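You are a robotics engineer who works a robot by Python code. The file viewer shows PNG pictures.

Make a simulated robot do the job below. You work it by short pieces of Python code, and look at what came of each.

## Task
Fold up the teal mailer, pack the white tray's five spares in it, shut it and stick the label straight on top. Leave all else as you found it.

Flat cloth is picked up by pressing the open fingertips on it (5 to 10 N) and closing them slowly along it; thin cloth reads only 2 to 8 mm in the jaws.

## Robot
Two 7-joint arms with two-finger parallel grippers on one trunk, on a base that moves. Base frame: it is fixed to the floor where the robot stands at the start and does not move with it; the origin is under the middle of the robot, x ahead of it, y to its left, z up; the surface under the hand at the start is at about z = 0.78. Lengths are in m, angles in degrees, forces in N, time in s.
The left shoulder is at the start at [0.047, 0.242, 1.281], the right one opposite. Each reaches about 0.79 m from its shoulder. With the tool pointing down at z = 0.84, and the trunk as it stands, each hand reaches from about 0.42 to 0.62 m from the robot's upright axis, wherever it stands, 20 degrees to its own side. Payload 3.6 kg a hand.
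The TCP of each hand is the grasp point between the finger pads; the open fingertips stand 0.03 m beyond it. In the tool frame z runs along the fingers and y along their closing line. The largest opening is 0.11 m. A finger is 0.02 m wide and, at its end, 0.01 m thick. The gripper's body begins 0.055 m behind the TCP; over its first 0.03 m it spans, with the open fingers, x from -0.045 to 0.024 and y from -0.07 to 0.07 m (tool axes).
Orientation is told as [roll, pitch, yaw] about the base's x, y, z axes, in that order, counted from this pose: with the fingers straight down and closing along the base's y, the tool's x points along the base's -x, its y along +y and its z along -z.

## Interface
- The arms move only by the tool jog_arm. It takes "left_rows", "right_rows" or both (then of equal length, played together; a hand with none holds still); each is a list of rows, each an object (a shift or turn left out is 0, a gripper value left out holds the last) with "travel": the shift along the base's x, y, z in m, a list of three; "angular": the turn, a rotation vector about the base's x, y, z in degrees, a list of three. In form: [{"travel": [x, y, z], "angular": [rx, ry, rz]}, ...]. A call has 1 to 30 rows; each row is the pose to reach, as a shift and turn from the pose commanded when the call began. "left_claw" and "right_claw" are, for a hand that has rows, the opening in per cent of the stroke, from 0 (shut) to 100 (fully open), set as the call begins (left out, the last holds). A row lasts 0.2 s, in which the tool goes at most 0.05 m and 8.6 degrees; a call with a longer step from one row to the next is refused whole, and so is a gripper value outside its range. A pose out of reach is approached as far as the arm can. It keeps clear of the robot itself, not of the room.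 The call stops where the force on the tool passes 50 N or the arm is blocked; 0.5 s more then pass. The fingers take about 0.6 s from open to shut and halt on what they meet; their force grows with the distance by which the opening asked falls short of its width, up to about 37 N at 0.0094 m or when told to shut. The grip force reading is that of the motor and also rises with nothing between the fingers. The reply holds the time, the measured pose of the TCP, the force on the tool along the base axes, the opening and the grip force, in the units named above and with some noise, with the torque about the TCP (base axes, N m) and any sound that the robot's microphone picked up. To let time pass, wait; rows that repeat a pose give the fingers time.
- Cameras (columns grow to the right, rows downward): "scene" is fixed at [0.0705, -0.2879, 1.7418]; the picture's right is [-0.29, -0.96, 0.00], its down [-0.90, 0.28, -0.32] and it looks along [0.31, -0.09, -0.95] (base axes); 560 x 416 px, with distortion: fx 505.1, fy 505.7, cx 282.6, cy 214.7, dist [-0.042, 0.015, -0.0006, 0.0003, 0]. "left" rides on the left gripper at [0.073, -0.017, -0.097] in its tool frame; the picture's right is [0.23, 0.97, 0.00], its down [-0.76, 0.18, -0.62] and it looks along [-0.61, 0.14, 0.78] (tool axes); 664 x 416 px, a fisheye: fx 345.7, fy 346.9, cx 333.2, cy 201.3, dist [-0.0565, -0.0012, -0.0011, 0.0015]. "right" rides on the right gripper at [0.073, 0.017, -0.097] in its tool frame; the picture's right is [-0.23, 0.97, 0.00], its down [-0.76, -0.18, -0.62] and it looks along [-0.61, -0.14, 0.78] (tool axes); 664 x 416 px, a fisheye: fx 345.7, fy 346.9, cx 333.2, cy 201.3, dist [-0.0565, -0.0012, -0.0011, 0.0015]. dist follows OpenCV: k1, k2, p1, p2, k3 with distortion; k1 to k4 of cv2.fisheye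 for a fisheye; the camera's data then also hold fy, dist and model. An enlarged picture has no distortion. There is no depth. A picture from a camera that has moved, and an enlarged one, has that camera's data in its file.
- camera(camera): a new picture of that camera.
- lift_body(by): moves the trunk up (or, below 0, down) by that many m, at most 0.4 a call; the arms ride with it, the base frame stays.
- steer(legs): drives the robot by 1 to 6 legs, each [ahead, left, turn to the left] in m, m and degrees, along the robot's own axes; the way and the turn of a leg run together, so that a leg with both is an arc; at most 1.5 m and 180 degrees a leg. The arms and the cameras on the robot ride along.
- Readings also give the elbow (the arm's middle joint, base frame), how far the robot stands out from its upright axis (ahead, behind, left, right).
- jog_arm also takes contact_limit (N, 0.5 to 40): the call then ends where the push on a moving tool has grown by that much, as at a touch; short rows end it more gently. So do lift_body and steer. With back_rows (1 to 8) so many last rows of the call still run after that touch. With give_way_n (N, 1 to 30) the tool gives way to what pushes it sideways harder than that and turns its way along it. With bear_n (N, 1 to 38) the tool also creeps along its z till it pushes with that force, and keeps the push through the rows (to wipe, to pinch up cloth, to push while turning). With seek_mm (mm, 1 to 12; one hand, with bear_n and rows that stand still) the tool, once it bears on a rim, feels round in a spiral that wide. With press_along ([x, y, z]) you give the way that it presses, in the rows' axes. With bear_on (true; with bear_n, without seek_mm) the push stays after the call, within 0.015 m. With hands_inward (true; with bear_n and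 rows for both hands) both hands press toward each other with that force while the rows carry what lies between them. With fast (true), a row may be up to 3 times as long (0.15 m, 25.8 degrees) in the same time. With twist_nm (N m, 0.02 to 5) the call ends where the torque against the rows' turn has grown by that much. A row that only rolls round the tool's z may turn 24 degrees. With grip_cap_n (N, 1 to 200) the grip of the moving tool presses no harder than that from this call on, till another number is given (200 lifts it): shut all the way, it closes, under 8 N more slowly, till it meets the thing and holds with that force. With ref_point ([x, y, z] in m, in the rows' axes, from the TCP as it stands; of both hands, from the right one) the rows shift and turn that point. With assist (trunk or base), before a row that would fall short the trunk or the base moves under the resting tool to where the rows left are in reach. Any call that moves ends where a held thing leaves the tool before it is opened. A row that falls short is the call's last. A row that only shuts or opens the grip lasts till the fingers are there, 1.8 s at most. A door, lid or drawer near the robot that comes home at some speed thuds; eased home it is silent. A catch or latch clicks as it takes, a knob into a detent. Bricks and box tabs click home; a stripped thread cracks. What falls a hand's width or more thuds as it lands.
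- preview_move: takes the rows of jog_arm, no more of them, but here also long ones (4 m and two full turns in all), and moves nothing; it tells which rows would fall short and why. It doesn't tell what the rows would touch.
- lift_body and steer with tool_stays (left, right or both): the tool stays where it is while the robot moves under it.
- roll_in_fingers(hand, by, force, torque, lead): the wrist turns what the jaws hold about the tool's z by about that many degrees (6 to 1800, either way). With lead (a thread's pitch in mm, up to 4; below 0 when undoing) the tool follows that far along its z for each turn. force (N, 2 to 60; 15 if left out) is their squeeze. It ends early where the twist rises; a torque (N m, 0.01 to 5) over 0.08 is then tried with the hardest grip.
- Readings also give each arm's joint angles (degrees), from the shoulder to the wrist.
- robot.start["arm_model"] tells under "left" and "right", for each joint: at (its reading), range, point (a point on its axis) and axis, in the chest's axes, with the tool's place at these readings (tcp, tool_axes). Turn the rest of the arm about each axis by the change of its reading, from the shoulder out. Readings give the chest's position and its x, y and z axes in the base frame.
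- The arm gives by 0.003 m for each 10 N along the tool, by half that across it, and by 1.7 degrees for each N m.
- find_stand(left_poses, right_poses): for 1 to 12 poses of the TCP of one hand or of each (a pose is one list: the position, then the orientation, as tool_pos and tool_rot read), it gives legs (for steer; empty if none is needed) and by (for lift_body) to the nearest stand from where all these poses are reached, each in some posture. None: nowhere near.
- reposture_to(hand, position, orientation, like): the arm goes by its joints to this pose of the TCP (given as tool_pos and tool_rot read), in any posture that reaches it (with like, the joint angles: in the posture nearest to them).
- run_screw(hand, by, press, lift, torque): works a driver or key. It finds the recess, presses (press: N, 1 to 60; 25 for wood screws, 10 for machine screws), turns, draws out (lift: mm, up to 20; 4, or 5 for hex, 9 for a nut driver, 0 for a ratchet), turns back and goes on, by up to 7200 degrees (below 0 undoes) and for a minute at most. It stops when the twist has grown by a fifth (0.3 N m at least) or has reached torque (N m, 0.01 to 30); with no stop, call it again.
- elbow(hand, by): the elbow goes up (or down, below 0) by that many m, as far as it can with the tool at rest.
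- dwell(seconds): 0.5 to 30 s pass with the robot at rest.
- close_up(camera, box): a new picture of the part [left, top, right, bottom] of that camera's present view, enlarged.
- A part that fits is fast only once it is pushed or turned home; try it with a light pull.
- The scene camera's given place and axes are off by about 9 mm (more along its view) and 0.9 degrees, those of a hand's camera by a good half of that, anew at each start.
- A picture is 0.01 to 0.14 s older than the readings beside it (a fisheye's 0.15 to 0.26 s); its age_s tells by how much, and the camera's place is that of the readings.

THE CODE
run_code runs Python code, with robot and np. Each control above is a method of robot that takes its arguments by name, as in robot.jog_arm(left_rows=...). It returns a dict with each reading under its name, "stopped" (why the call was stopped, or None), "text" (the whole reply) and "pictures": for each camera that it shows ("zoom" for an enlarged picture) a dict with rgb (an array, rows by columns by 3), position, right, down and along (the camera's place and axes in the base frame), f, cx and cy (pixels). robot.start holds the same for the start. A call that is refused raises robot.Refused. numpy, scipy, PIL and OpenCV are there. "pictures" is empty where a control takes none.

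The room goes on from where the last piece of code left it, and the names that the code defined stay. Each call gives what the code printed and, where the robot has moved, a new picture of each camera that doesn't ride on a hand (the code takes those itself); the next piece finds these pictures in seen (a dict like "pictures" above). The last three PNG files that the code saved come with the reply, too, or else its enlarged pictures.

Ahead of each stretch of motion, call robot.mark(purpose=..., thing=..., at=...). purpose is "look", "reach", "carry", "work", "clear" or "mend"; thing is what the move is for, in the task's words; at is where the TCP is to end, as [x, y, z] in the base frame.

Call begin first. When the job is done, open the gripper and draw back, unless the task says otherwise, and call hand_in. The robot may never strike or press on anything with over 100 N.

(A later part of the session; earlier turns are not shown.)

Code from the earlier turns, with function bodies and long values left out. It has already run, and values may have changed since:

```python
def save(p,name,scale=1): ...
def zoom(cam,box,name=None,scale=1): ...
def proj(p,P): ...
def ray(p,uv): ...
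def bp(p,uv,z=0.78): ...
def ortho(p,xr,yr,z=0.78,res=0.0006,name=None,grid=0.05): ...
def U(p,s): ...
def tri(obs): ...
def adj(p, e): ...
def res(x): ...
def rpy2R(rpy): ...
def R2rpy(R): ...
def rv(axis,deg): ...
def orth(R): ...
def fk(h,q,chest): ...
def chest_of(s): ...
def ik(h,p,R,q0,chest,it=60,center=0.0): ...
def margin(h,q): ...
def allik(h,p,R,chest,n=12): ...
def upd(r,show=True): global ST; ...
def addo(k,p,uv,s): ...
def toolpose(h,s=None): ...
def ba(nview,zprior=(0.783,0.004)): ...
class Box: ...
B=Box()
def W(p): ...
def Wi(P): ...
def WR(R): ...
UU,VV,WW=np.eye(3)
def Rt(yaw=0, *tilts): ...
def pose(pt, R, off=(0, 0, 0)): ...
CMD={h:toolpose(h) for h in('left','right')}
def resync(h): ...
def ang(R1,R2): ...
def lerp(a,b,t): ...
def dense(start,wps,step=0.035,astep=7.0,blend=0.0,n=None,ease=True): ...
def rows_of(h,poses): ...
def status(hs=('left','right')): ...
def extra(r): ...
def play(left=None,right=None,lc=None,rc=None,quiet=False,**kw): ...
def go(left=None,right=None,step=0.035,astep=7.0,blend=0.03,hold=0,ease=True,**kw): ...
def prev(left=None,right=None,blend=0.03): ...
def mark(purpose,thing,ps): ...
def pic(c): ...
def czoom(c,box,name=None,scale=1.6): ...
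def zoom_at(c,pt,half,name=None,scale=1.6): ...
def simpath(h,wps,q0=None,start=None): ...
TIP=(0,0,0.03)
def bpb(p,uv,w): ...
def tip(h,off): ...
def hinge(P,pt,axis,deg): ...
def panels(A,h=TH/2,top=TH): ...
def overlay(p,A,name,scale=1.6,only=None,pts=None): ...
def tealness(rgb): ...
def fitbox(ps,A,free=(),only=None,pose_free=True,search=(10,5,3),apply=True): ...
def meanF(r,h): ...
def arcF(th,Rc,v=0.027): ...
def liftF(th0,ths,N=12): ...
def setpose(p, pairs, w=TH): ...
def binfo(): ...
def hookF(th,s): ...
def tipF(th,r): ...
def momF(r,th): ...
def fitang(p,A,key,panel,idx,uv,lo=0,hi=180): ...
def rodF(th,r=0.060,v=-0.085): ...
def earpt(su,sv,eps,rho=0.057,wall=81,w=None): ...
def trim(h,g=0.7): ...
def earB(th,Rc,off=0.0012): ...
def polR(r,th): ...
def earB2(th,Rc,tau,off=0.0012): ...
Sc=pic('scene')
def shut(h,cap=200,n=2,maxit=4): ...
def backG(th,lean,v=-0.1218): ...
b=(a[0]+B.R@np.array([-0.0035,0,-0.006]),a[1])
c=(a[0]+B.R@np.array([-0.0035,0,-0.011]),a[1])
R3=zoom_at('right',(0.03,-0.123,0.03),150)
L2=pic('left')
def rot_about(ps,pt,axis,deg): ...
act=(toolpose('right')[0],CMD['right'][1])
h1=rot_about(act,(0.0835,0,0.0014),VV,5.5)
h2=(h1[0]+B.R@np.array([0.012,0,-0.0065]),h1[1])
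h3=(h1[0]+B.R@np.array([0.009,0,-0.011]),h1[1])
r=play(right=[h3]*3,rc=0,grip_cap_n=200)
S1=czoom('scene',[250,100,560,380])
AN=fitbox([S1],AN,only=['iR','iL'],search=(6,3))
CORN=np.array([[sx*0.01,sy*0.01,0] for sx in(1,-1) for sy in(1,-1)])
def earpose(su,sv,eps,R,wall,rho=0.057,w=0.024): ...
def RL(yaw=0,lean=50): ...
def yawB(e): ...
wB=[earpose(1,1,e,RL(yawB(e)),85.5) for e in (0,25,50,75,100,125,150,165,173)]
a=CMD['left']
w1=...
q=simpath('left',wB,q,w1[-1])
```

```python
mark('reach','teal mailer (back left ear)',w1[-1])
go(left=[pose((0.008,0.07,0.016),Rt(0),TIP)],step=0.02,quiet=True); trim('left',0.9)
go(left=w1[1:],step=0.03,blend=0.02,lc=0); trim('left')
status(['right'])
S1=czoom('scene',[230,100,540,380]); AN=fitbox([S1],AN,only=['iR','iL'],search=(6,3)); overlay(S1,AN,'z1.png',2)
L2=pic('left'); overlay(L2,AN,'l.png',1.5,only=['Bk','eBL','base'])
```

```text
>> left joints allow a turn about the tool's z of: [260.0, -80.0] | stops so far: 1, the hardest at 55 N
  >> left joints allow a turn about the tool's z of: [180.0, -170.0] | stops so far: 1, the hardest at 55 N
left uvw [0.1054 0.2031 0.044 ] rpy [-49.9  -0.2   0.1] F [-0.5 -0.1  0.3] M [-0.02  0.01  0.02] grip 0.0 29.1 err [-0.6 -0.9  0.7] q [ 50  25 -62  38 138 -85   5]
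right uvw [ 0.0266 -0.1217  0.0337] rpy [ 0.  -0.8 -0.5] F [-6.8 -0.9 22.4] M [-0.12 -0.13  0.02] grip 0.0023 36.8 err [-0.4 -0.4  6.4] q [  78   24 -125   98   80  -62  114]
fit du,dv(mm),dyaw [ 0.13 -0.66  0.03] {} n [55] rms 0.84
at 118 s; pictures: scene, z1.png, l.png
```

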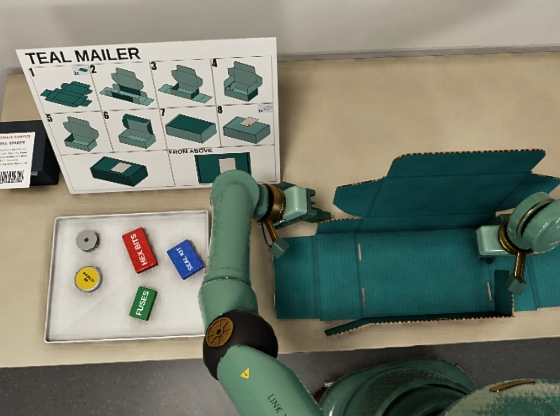

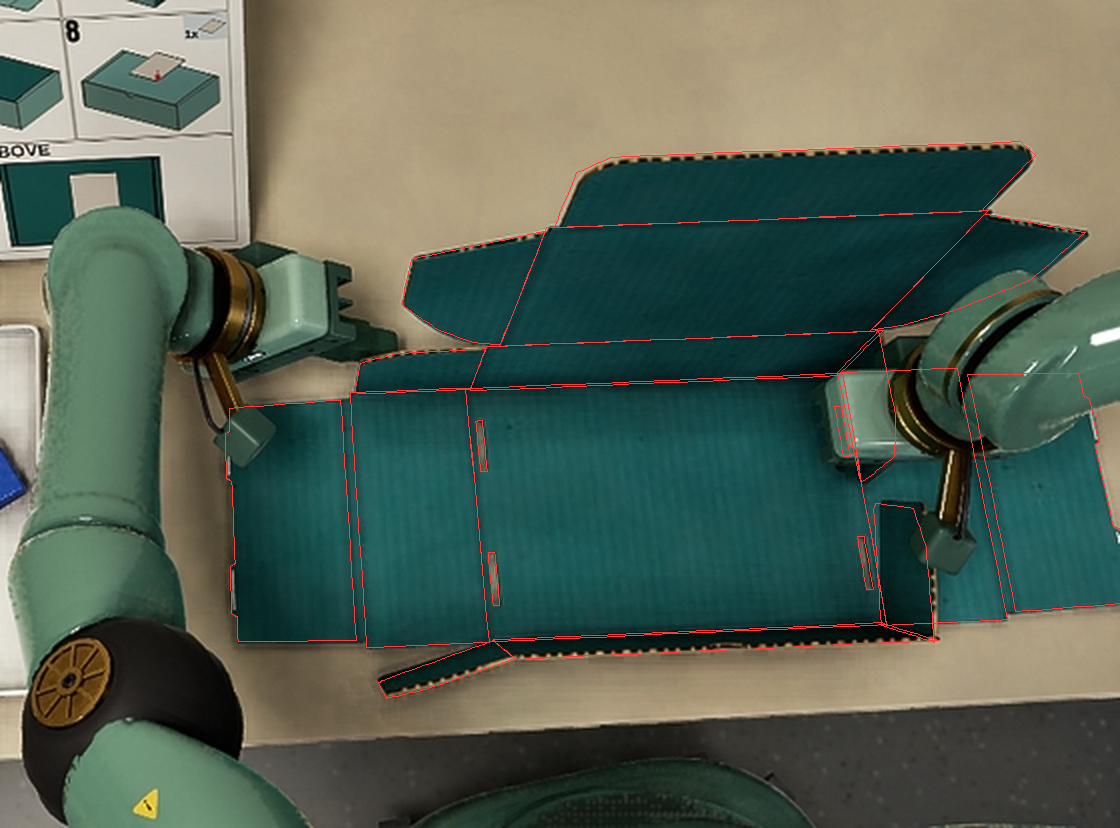

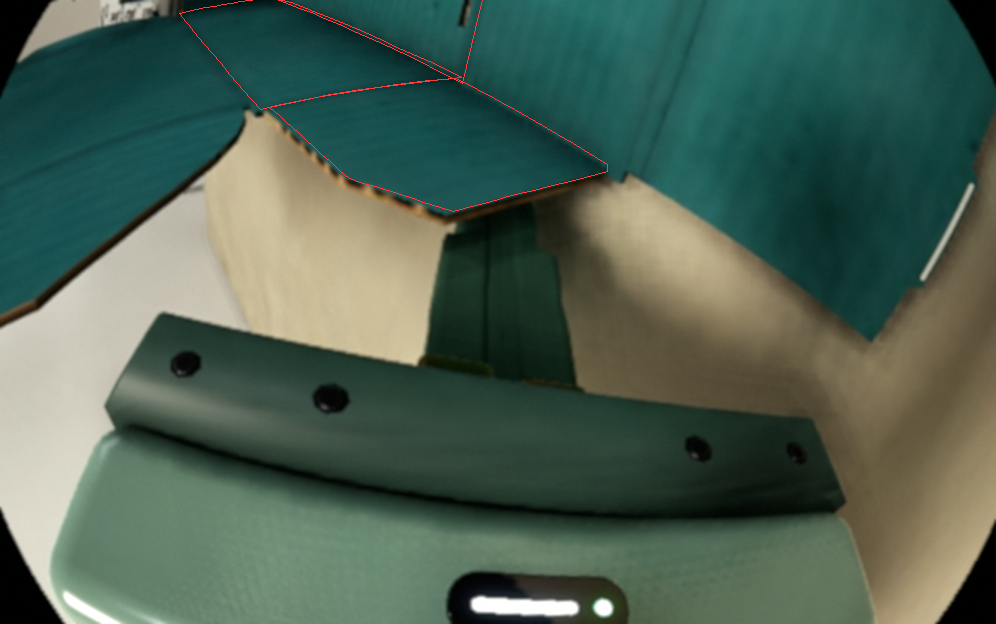

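```python
wB=[earpose(1,1,e,RL(yawB(e)),85.5) for e in (0,25,50,75,100,125,150,165,173)]
mark('work','teal mailer (back left ear)',wB[-1])
r=go(left=wB,step=0.02,blend=0.008,hold=2); print(meanF(r,'left'),tip('left',TIP))
Sa=czoom('scene',[300,190,440,330]); overlay(Sa,{**AN,'eBL':173},'z2.png',2,only=['eBL','Bk'])
w2=[earpose(1,1,e,RL(yawB(e)),85.5) for e in (145,115,88)]+[pose((0.015,0.17,0.028),RL(),TIP),pose((-0.06,0.235,0.028),RL(),TIP),pose((-0.14,0.235,0.026),RL(),TIP),pose((-0.14,0.178,0.024),RL(),TIP)]
mark('reach','teal mailer (front left ear)',w2[-1])
go(left=w2,step=0.03,blend=0.02); trim('left')
S1=czoom('scene',[230,100,540,380]); AN['eBL']=90; overlay(S1,AN,'z1.png',2)
L2=pic('left'); overlay(L2,AN,'l.png',1.5,only=['F','eFL','eBL'])
```

```text
>> left joints allow a turn about the tool's z of: [360.0, -110.0] | stops so far: 1, the hardest at 55 N
left uvw [0.0526 0.0885 0.043 ] rpy [-50.3  -0.1  32.1] F [-0.7  0.2 -0.5] M [-0.02  0.    0.02] grip 0.0 29.0 err [-0.3  0.8 -0.3] q [ 35  37 -72  90  79 -28  61]
[-0.18  0.29 -0.29] [0.0648665  0.06896362 0.02383699]
  >> left joints allow a turn about the tool's z of: [190.0, -200.0] | stops so far: 1, the hardest at 55 N
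left uvw [-0.139   0.2006  0.0411] rpy [-50.1   0.1   0.2] F [ 0.  -0.4  0.8] M [-0.03  0.06  0.01] grip 0.0 29.0 err [ 1.  -0.4 -2.2] q [ 19  63 -65 101 126 -50   2]
at 124 s; pictures: scene, z2.png, z1.png, l.png
```

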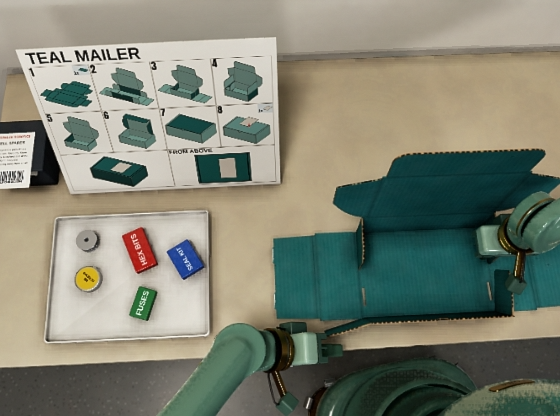

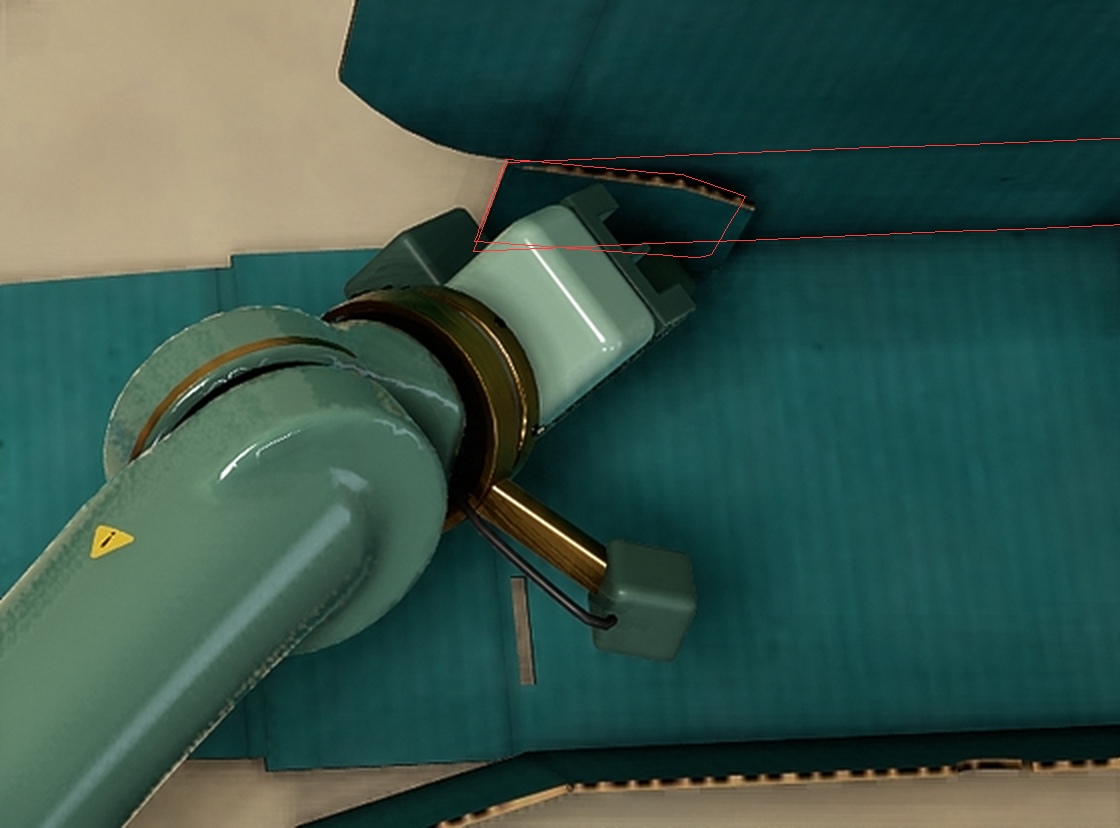

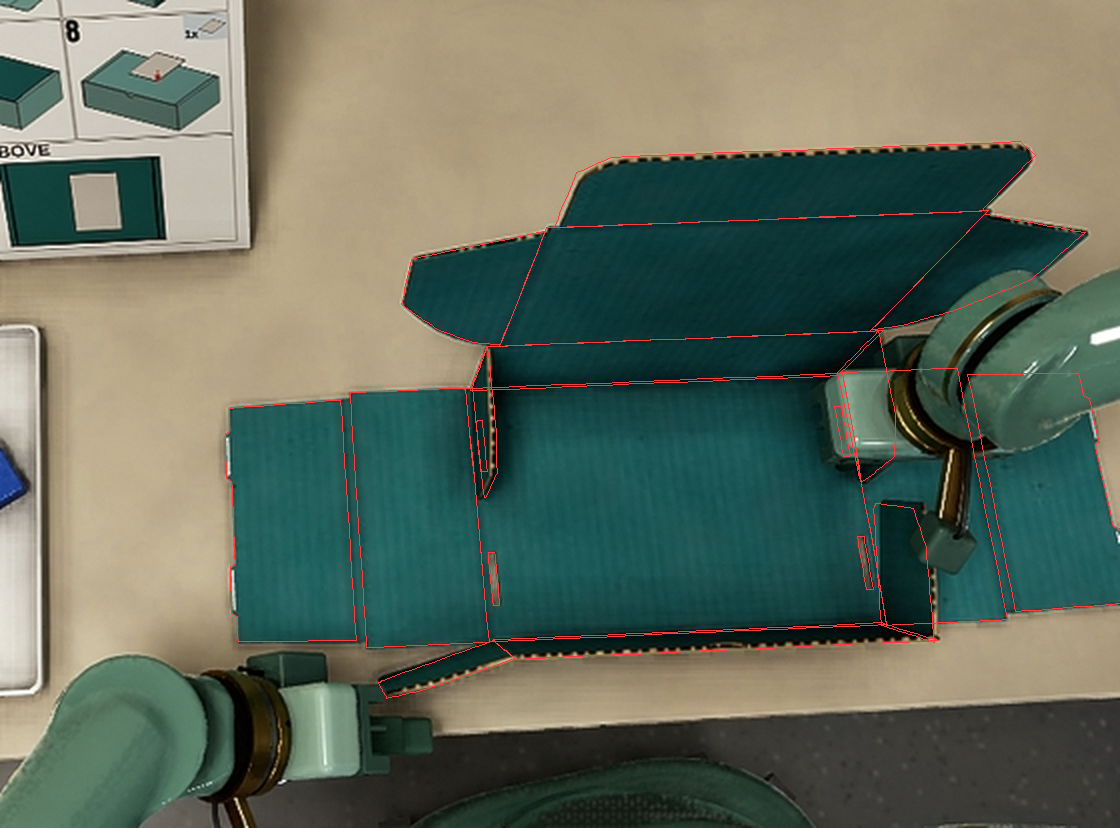

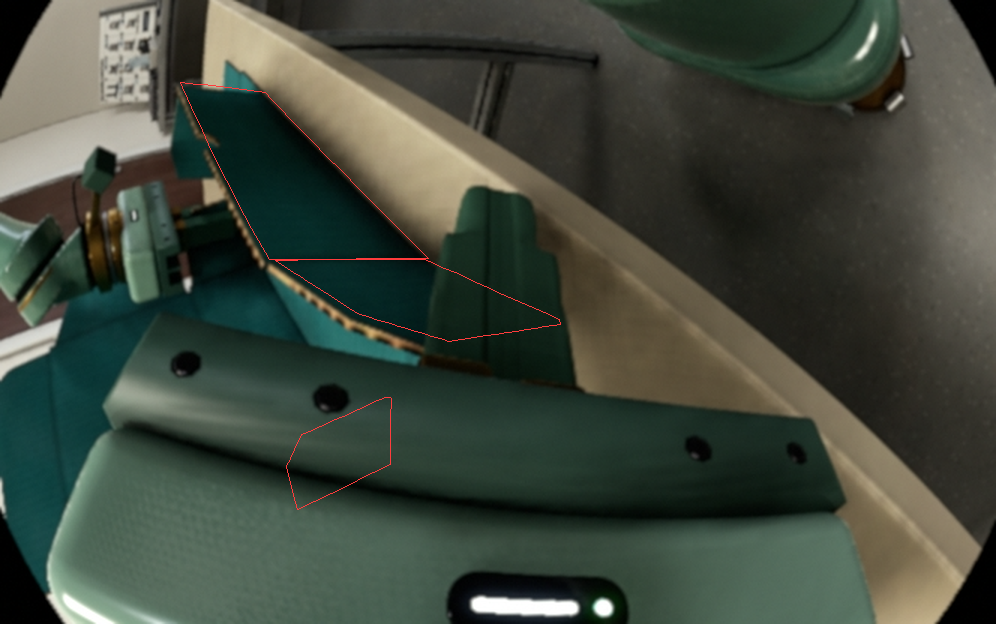

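```python
def fe(e,sv=1,R=None): 
    er=np.radians(e); return earpose(-1,sv,e,R if R is not None else RL(),82+7*np.cos(er),w=0.018+0.011*np.sin(er)**2)
wF=[fe(e) for e in(-12,10,35,60,85,110,135,157,172)]
mark('work','teal mailer (front left ear)',wF[-1])
r=go(left=wF,step=0.02,blend=0.008,hold=2); print(meanF(r,'left'),tip('left',TIP))
Sa=czoom('scene',[310,250,450,370]); overlay(Sa,{**AN,'eFL':172},'z2.png',2,only=['eFL','F'])
w2=[fe(e) for e in (145,115,88)]+[pose((-0.02,0.17,0.032),RL(),TIP),pose((0.0,0.305,0.032),RL(0,42),TIP),pose((0.005,0.312,0.014),RL(0,40),TIP)]
mark('reach','teal mailer (left side wall)',w2[-1])
go(left=w2,step=0.03,blend=0.015); trim('left'); status(['right'])
S1=czoom('scene',[230,100,540,380]); AN['eFL']=90; AN=fitbox([S1],AN,only=['iR','iL'],search=(6,3)); overlay(S1,AN,'z1.png',2)
L2=pic('left'); overlay(L2,AN,'l.png',1.5,only=['F','eFL','eBL','iL'])
```

```text
>> left joints allow a turn about the tool's z of: [200.0, -190.0] | stops so far: 1, the hardest at 55 N
left uvw [-0.0678  0.092   0.039 ] rpy [-50.3  -0.5   0.2] F [2.6 0.3 1.9] M [-0.02 -0.05  0.05] grip 0.0 28.9 err [1.2 0.6 1.5] q [ 32  45 -73  97 110 -47  23]
[2.2  0.7  0.45] [-0.06754393  0.06896774  0.0198377 ]
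  >> left joints allow a turn about the tool's z of: [190.0, -180.0] | stops so far: 1, the hardest at 55 N
left uvw [0.0061 0.3311 0.0357] rpy [-40.3  -0.2  -0.1] F [ 0.2  0.1 -0.1] M [ 0.09 -0.01 -0.05] grip 0.0 28.4 err [ 1.1 -0.2 -1.3] q [ 40  50 -63  62 135 -80   3]
right uvw [ 0.0263 -0.1217  0.0338] rpy [-0.  -0.8 -0.6] F [-3.4 -0.6 20.9] M [-0.14  0.13  0.02] grip 0.0024 37.6 err [-0.5 -1.   6.5] q [  78   24 -125   98   81  -63  114]
fit du,dv(mm),dyaw [ 1.18  0.04 -0.14] {} n [63] rms 0.84
at 129 s; pictures: scene, z2.png, z1.png, l.png
```

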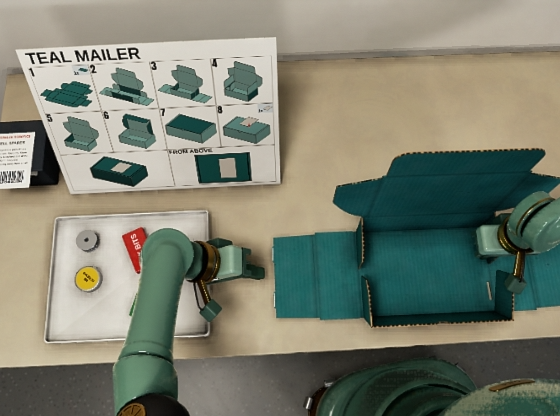

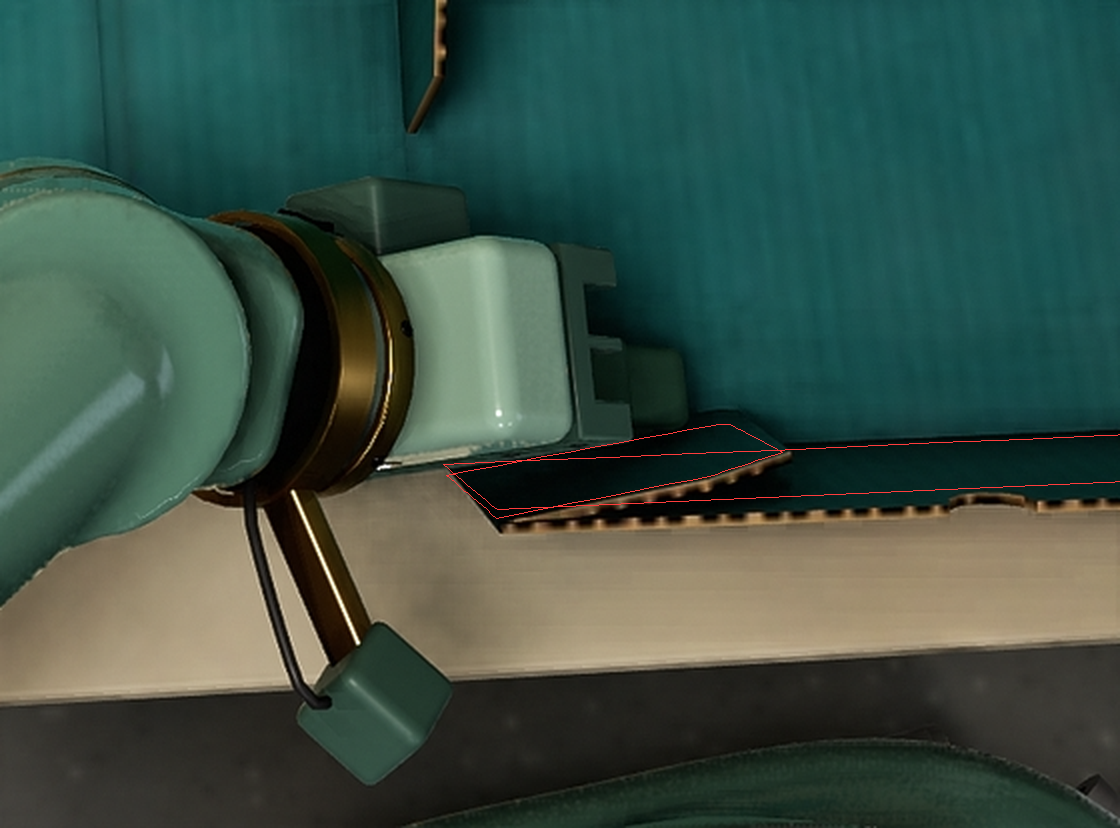

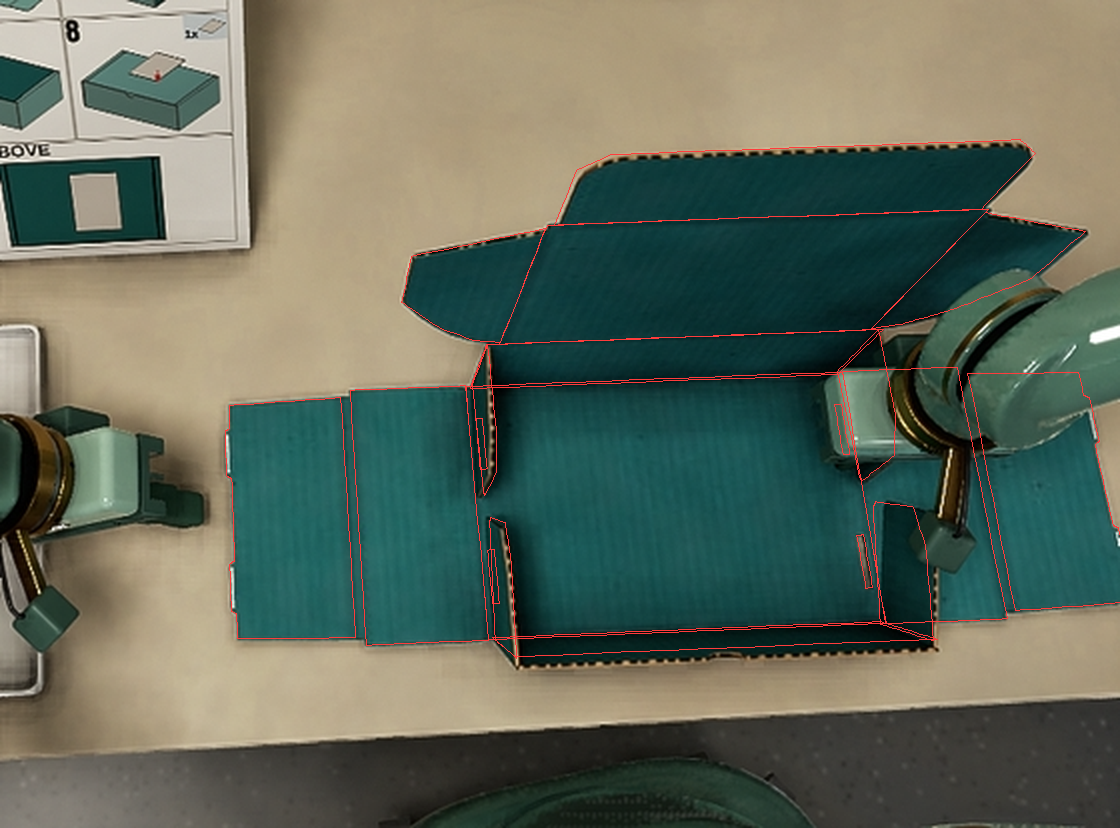

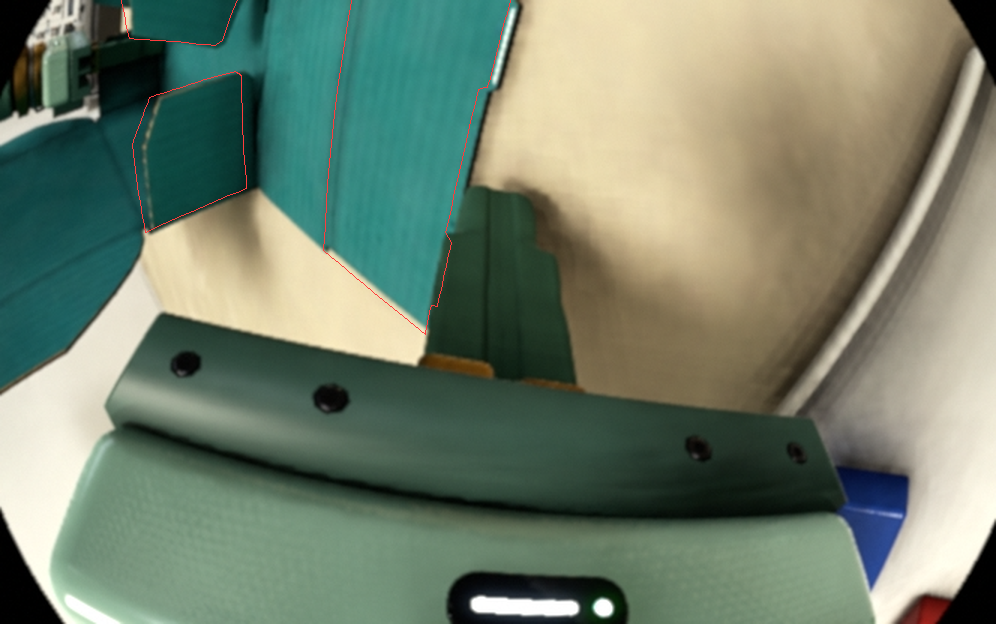

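```python
AN['F']=70
holdR_act=(toolpose('right')[0]+B.R@np.array([0,0,0.0]),toolpose('right')[1])
resync('right'); holdR_cmd=CMD['right']
rollR=rot_about(holdR_act,(0,-0.134,0.0),UU,7.5)
mark('work','teal mailer (tip it to lift the left side wall)',rollR)
r=go(right=[holdR_act,rollR],step=0.005,astep=2,blend=0,hold=1)
L2=pic('left'); save(L2,'l.png',1.5)
Lz=zoom_at('left',(0.0,0.28,0.04),130,None)
def overlayT(p,A,name,T,scale=1.6,only=None):
    o,R=B.o.copy(),B.R.copy(); B.o,B.R=T((o,R)); overlay(p,A,name,scale,only); B.o,B.R=o,R
Troll=lambda ps:rot_about(ps,(0,-0.134,0.0),UU,7.5)
overlayT(Lz,AN,'z2.png',Troll,only=['iL','oL','eBL','eFL'])
S1=czoom('scene',[230,100,540,380]); overlayT(S1,AN,'z1.png',Troll,2)
```

```text
>> right joints allow a turn about the tool's z of: [60.0, -290.0] | stops so far: 1, the hardest at 55 N
right uvw [ 0.026  -0.1263  0.0342] rpy [ 6.8 -0.2 -0.6] F [ 0.2 -1.1  5.1] M [-0.25  0.08 -0.05] grip 0.0024 36.9 err [ 0.6 -0.1 -0.9] q [  77   30 -123  100   76  -56  110]
at 131 s; pictures: scene, l.png, z2.png, z1.png
```

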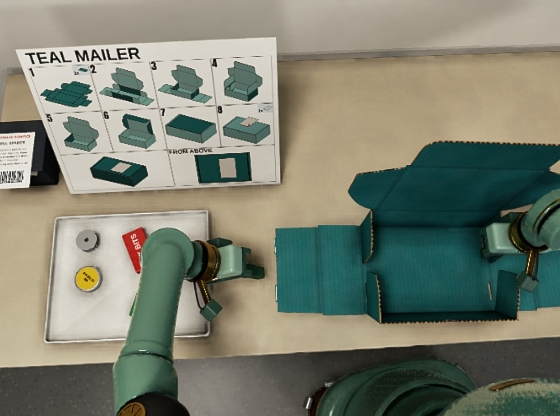

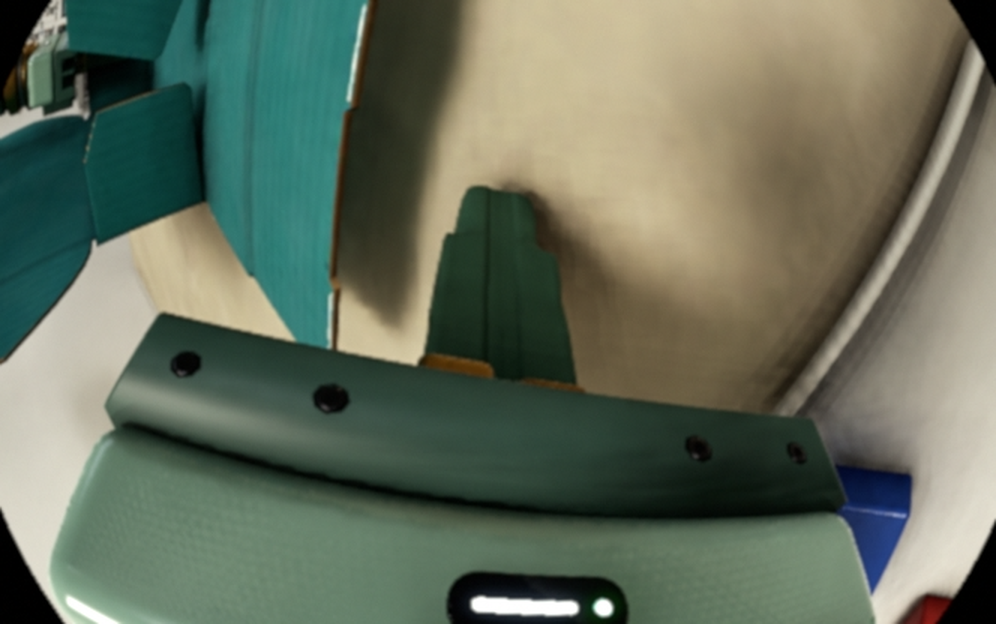

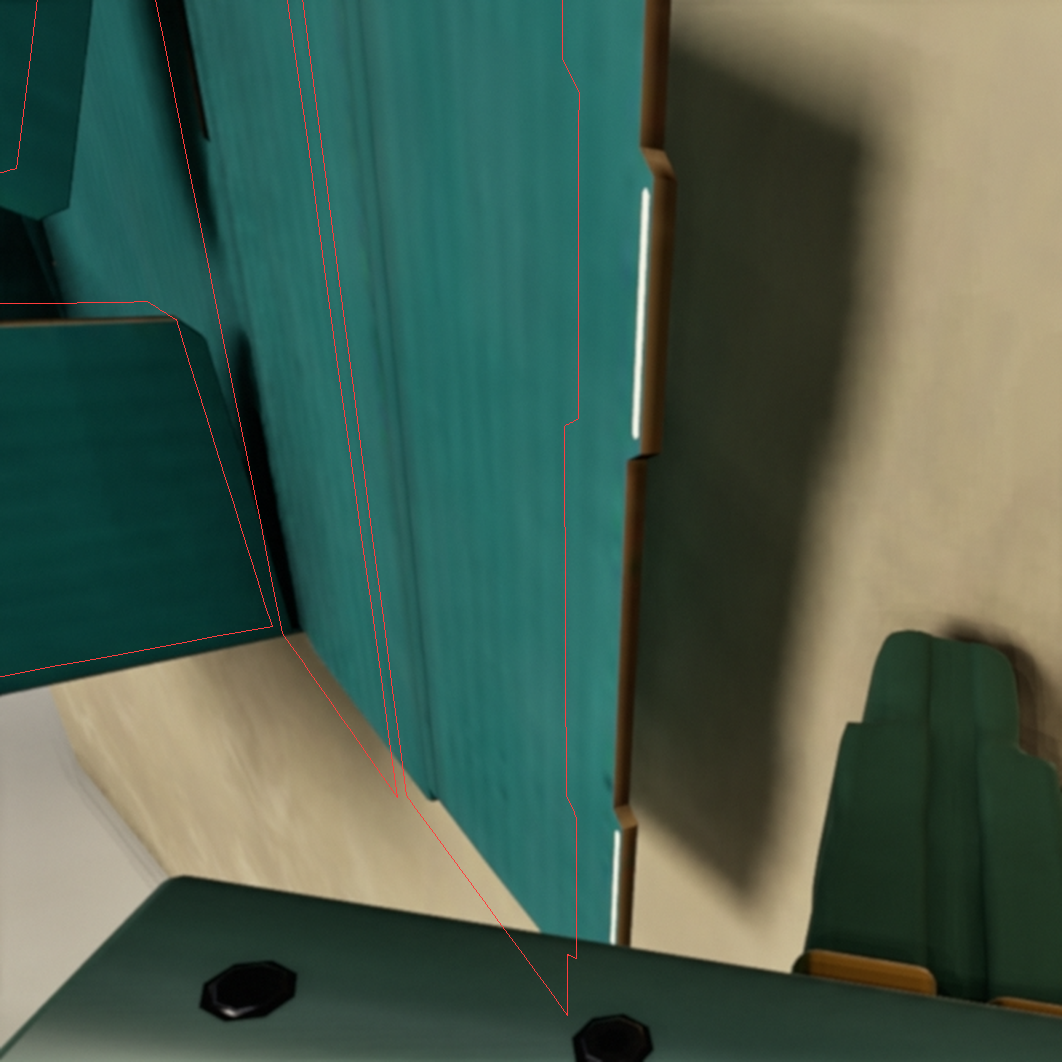

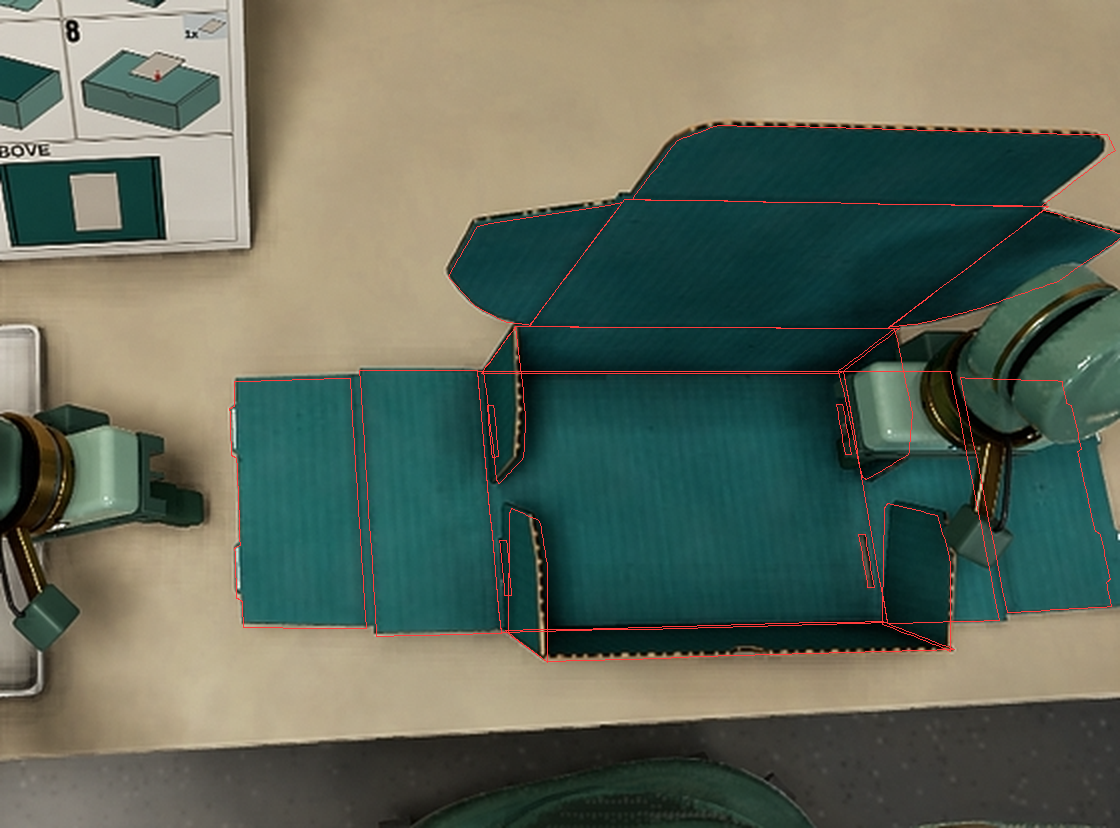

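```python
def sideRod(s,th,lean,r=0.128,u=0.003):
    # s=+1 left side, -1 right side; closed fingers behind the straight side wall at angle th
    t=np.radians(th); e=np.array([0,s*np.cos(t),np.sin(t)]); n=np.array([0,s*np.sin(t),-np.cos(t)])
    io=np.radians((90-lean)-th); h=0.0014+max(0,(0.1587-r)*np.tan(io)+0.004*min(1,io/0.15))
    return pose(np.array([u,s*0.1268,0.0014])+r*e+h*n,Rt(0,(UU,-s*lean)),(0,-s*0.01,0.03))
ins=pose((0.003,0.268,0.013),RL(0,45),TIP)
for th,l in[(20,50),(30,52),(55,48)]: print(Wi(sideRod(1,th,l)[0]+sideRod(1,th,l)[1]@np.array(TIP)).round(3))
mark('reach','teal mailer (under the left side wall)',ins)
go(left=[ins],step=0.015,quiet=True)
mark('work','teal mailer (left side wall)',sideRod(1,55,48))
r=go(left=[sideRod(1,19,50)],right=[holdR_act,holdR_cmd],step=0.006,astep=2,blend=0)
r=go(left=[sideRod(1,t,l) for t,l in[(28,52),(38,52),(47,50),(55,48)]],step=0.014,blend=0,hold=2)
print(meanF(r,'left'),meanF(r,'right')); status(['right'])
AN['oL']=55
S1=czoom('scene',[230,100,540,380]); overlay(S1,AN,'z1.png',2)
L2=pic('left'); overlay(L2,AN,'l.png',1.5,only=['eFL','eBL','iL','oL'])
```

```text
[0.003 0.259 0.022]
[0.003 0.249 0.049]
[0.003 0.208 0.098]
  >> left joints allow a turn about the tool's z of: [190.0, -180.0] | stops so far: 1, the hardest at 55 N
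  >> left joints allow a turn about the tool's z of: [190.0, -180.0] | right joints allow a turn about the tool's z of: [60.0, -290.0] | stops so far: 1, the hardest at 55 N
left uvw [0.0032 0.2842 0.0404] rpy [-49.6   0.   -0. ] F [-0.6  1.4 -0.3] M [-0.    0.01 -0.02] grip 0.0 28.3 err [0.2 1.4 2. ] q [ 38  47 -62  62 142 -81   1]
right uvw [ 0.0271 -0.1214  0.033 ] rpy [ 0.4 -0.8 -1. ] F [-5.4 -4.8 22.9] M [-0.02 -0.19 -0.07] grip 0.0024 37.0 err [1.1 0.3 5.5] q [  78   25 -124   98   80  -62  114]
  >> left joints allow a turn about the tool's z of: [210.0, -180.0] | stops so far: 1, the hardest at 55 N
left uvw [0.0023 0.2319 0.1182] rpy [-47.9   0.   -0.3] F [ 0.4  1.4 -0.7] M [-0.02  0.04  0.01] grip 0.0 28.6 err [-0.7  1.6  0.1] q [ 42  55 -64  88 134 -72  20]
[ 0.18  1.63 -0.48] [-5.05 -3.3  22.45]
right uvw [ 0.0272 -0.1213  0.033 ] rpy [ 0.4 -0.8 -1. ] F [-5.1 -3.2 21.4] M [ 0.03 -0.03 -0.01] grip 0.0024 37.0 err [1.2 0.3 5.5] q [  78   25 -124   98   80  -62  114]
at 137 s; pictures: scene, z1.png, l.png
```

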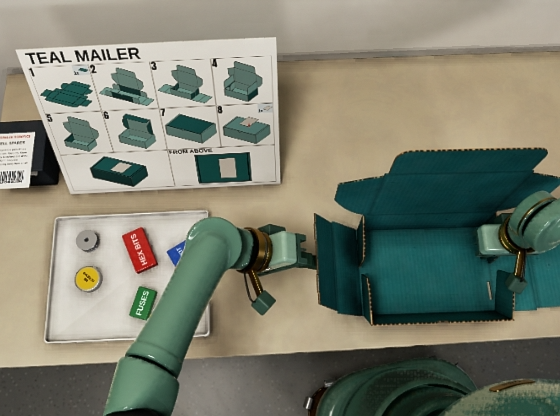

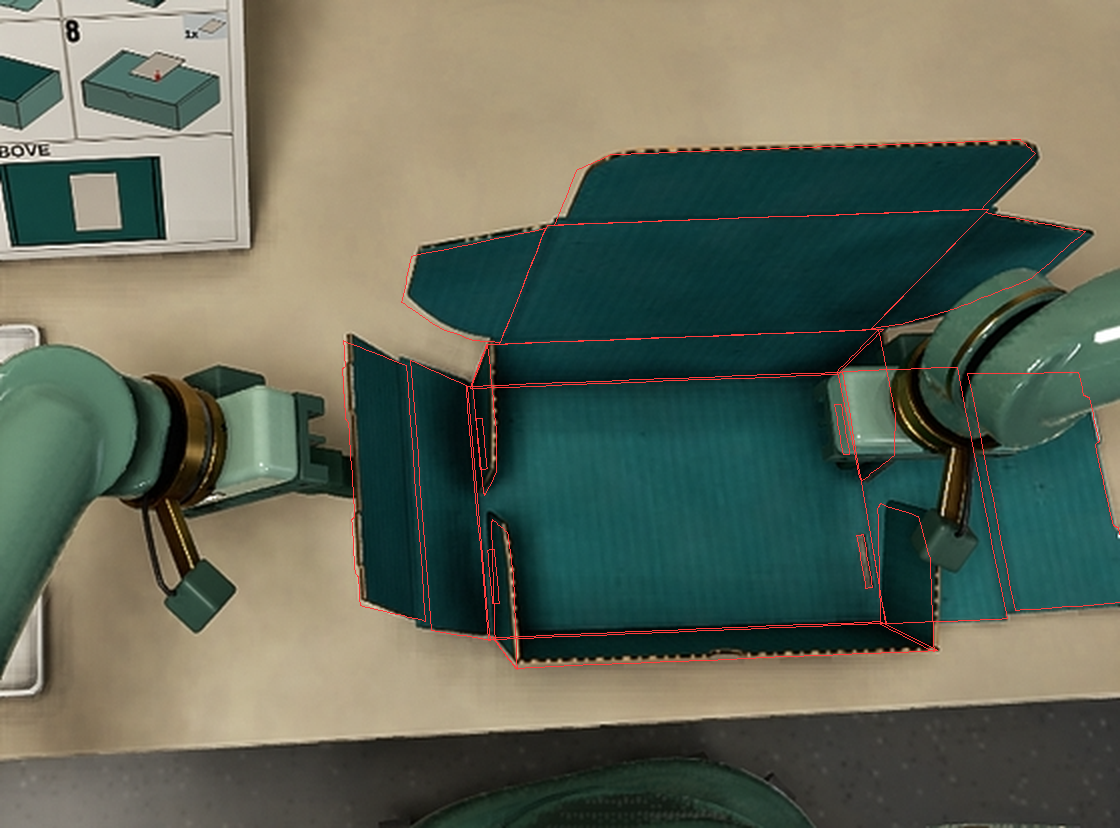

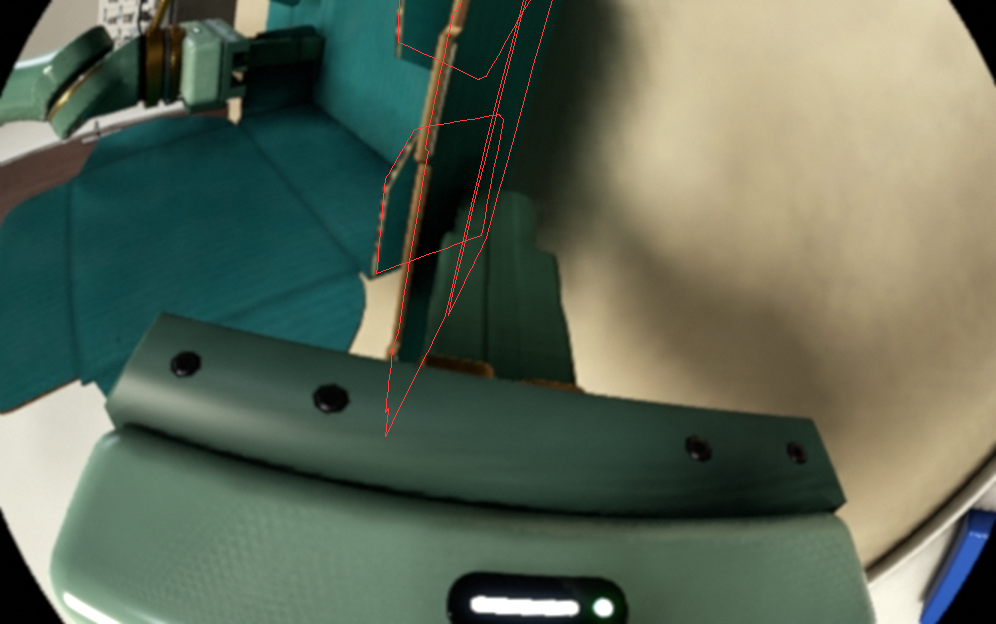

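```python
def fingerAt(s,P,n,lean,g):
    R=Rt(0,(UU,-s*lean)); cs=[np.array([0,-s*g/2,0.03]),np.array([0,-s*(g/2+0.01),0.03])]
    c=min(cs,key=lambda c:(R@c)@n); return pose(P,R,c)
def sideOpen(s,th,lean,g,r=0.128,u=0.0):
    t=np.radians(th); e=np.array([0,s*np.cos(t),np.sin(t)]); n=np.array([0,s*np.sin(t),-np.cos(t)])
    return fingerAt(s,np.array([u,s*0.1268,0.0014])+r*e+0.0014*n,n,lean,g)
def rollp(s,psi,rho,lean,g,u=0.0):
    p=np.radians(psi); S=np.array([u,s*(0.1268-0.0064*np.sin(p/2)),0.079+0.0064*np.cos(p/2)])
    n=np.array([0,s*np.cos(p),np.sin(p)]); return fingerAt(s,S+rho*np.array([0,-s*np.sin(p),np.cos(p)])+0.0014*n,n,lean,g)
G=0.045
wp=[sideOpen(1,62,45,G),sideOpen(1,75,35,G),sideOpen(1,90,27,G),rollp(1,20,0.046,24,G),rollp(1,40,0.046,22,G)]
mark('work','teal mailer (roll the left side wall over the ears)',wp[-1])
P=[sideOpen(1,60,46,G)]+dense(sideOpen(1,60,46,G),wp[1:],step=0.014,blend=0.005)
r=play(left=P+[P[-1]]*2,lc=G/0.11*100)
print(meanF(r,'left'),meanF(r,'right')); status(['right'])
AN.update(oL=90,sL=20,iL=20)
S1=czoom('scene',[300,190,440,340]); overlay(S1,AN,'z1.png',2)
L2=pic('left'); overlay(L2,AN,'l.png',1.5,only=['eFL','eBL','iL','oL'])
R3=zoom_at('right',(0.0,0.12,0.07),90); overlay(R3,AN,'z2.png',only=['eFL','eBL','iL','oL'])
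```

```text
>> left joints allow a turn about the tool's z of: [240.0, -100.0] | stops so far: 1, the hardest at 55 N
left uvw [-0.0006  0.1393  0.1383] rpy [-21.8  -0.2   0.2] F [2.  2.3 0.9] M [ 0.01 -0.02  0.07] grip 0.0449 0.2 err [-0.6  1.8  1.5] q [ 58  46 -80 109  96 -77  72]
[1.66 2.05 1.05] [-4.69 -3.13 22.36]
right uvw [ 0.0274 -0.1212  0.033 ] rpy [ 0.1 -0.9 -0.9] F [-5.5 -3.2 21.2] M [-0.07 -0.25 -0.04] grip 0.0024 37.3 err [1.4 0.4 5.5] q [  78   25 -124   98   81  -63  114]
at 140 s; pictures: scene, z1.png, l.png, z2.png
```

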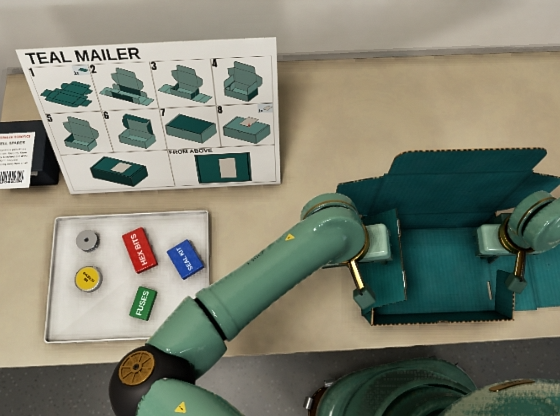

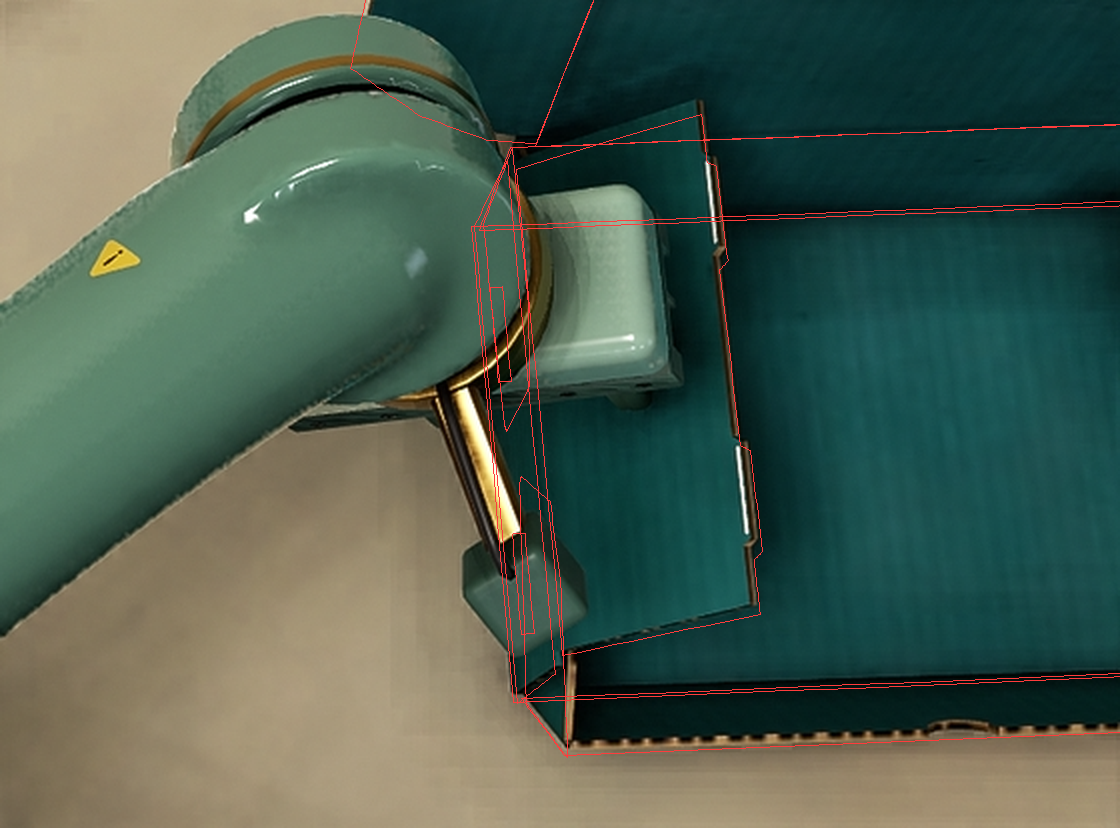

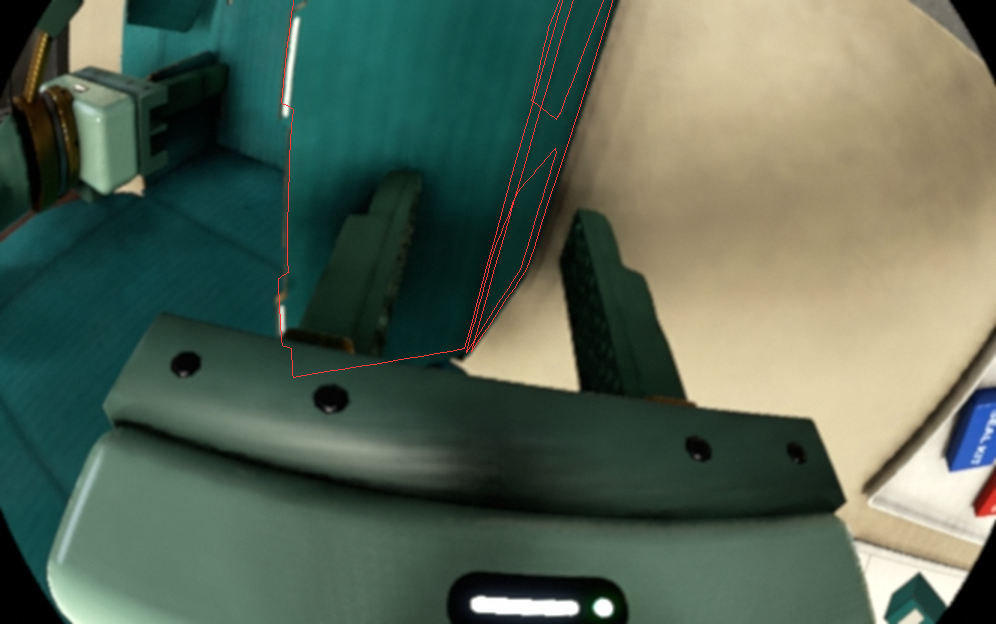

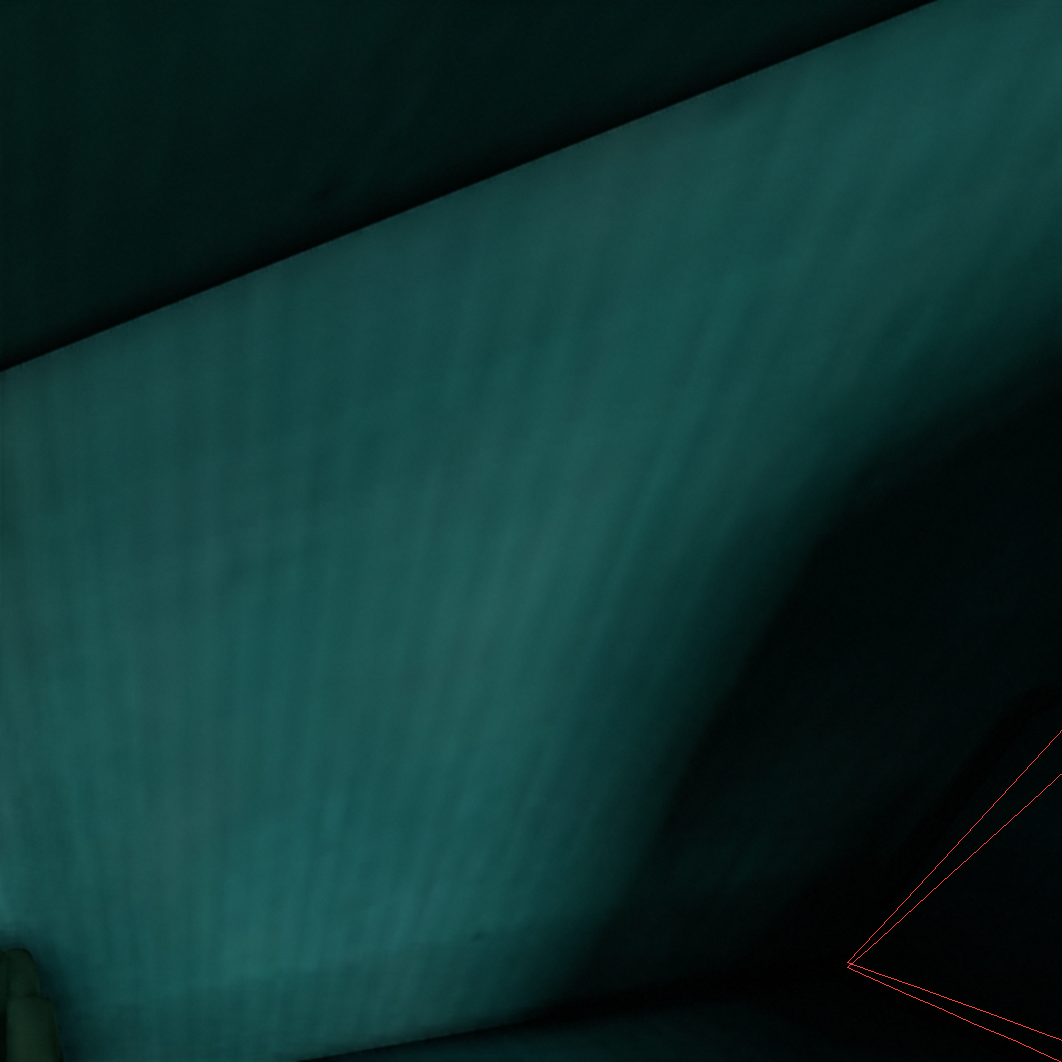

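```python
wp=[rollp(1,55,0.043,21,G),rollp(1,72,0.039,20,G),rollp(1,90,0.0356,20,G)]
r=go(left=wp,step=0.008,blend=0,hold=2)
print(meanF(r,'left'),meanF(r,'right'),'outer pad',tip('left',(0,G/2,0.03)),'inner pad',tip('left',(0,-G/2,0.03)))
AN.update(oL=90,sL=45,iL=45,F=80)
S1=czoom('scene',[300,190,460,340]); overlay(S1,AN,'z1.png',2)
L2=pic('left'); overlay(L2,AN,'l.png',1.5,only=['eFL','eBL','iL','oL'])
R3=czoom('right',[500,0,664,200]); overlay(R3,AN,'z2.png',only=['eFL','eBL','iL','oL'])
```

```text
>> left joints allow a turn about the tool's z of: [240.0, -90.0] | stops so far: 1, the hardest at 55 N
left uvw [-0.0011  0.1171  0.1113] rpy [-20.2  -0.1   0.1] F [0.9 0.9 7.9] M [-0.24  0.01  0.01] grip 0.0453 1.1 err [-1.1 -1.   5.9] q [ 56  41 -82 106  91 -76  74]
[0.85 0.44 8.71] [-4.46 -2.19 22.08] outer pad [-0.00102749  0.12787155  0.07537605] inner pad [-0.00098199  0.08563938  0.09091445]
at 142 s; pictures: scene, z1.png, l.png, z2.png
```

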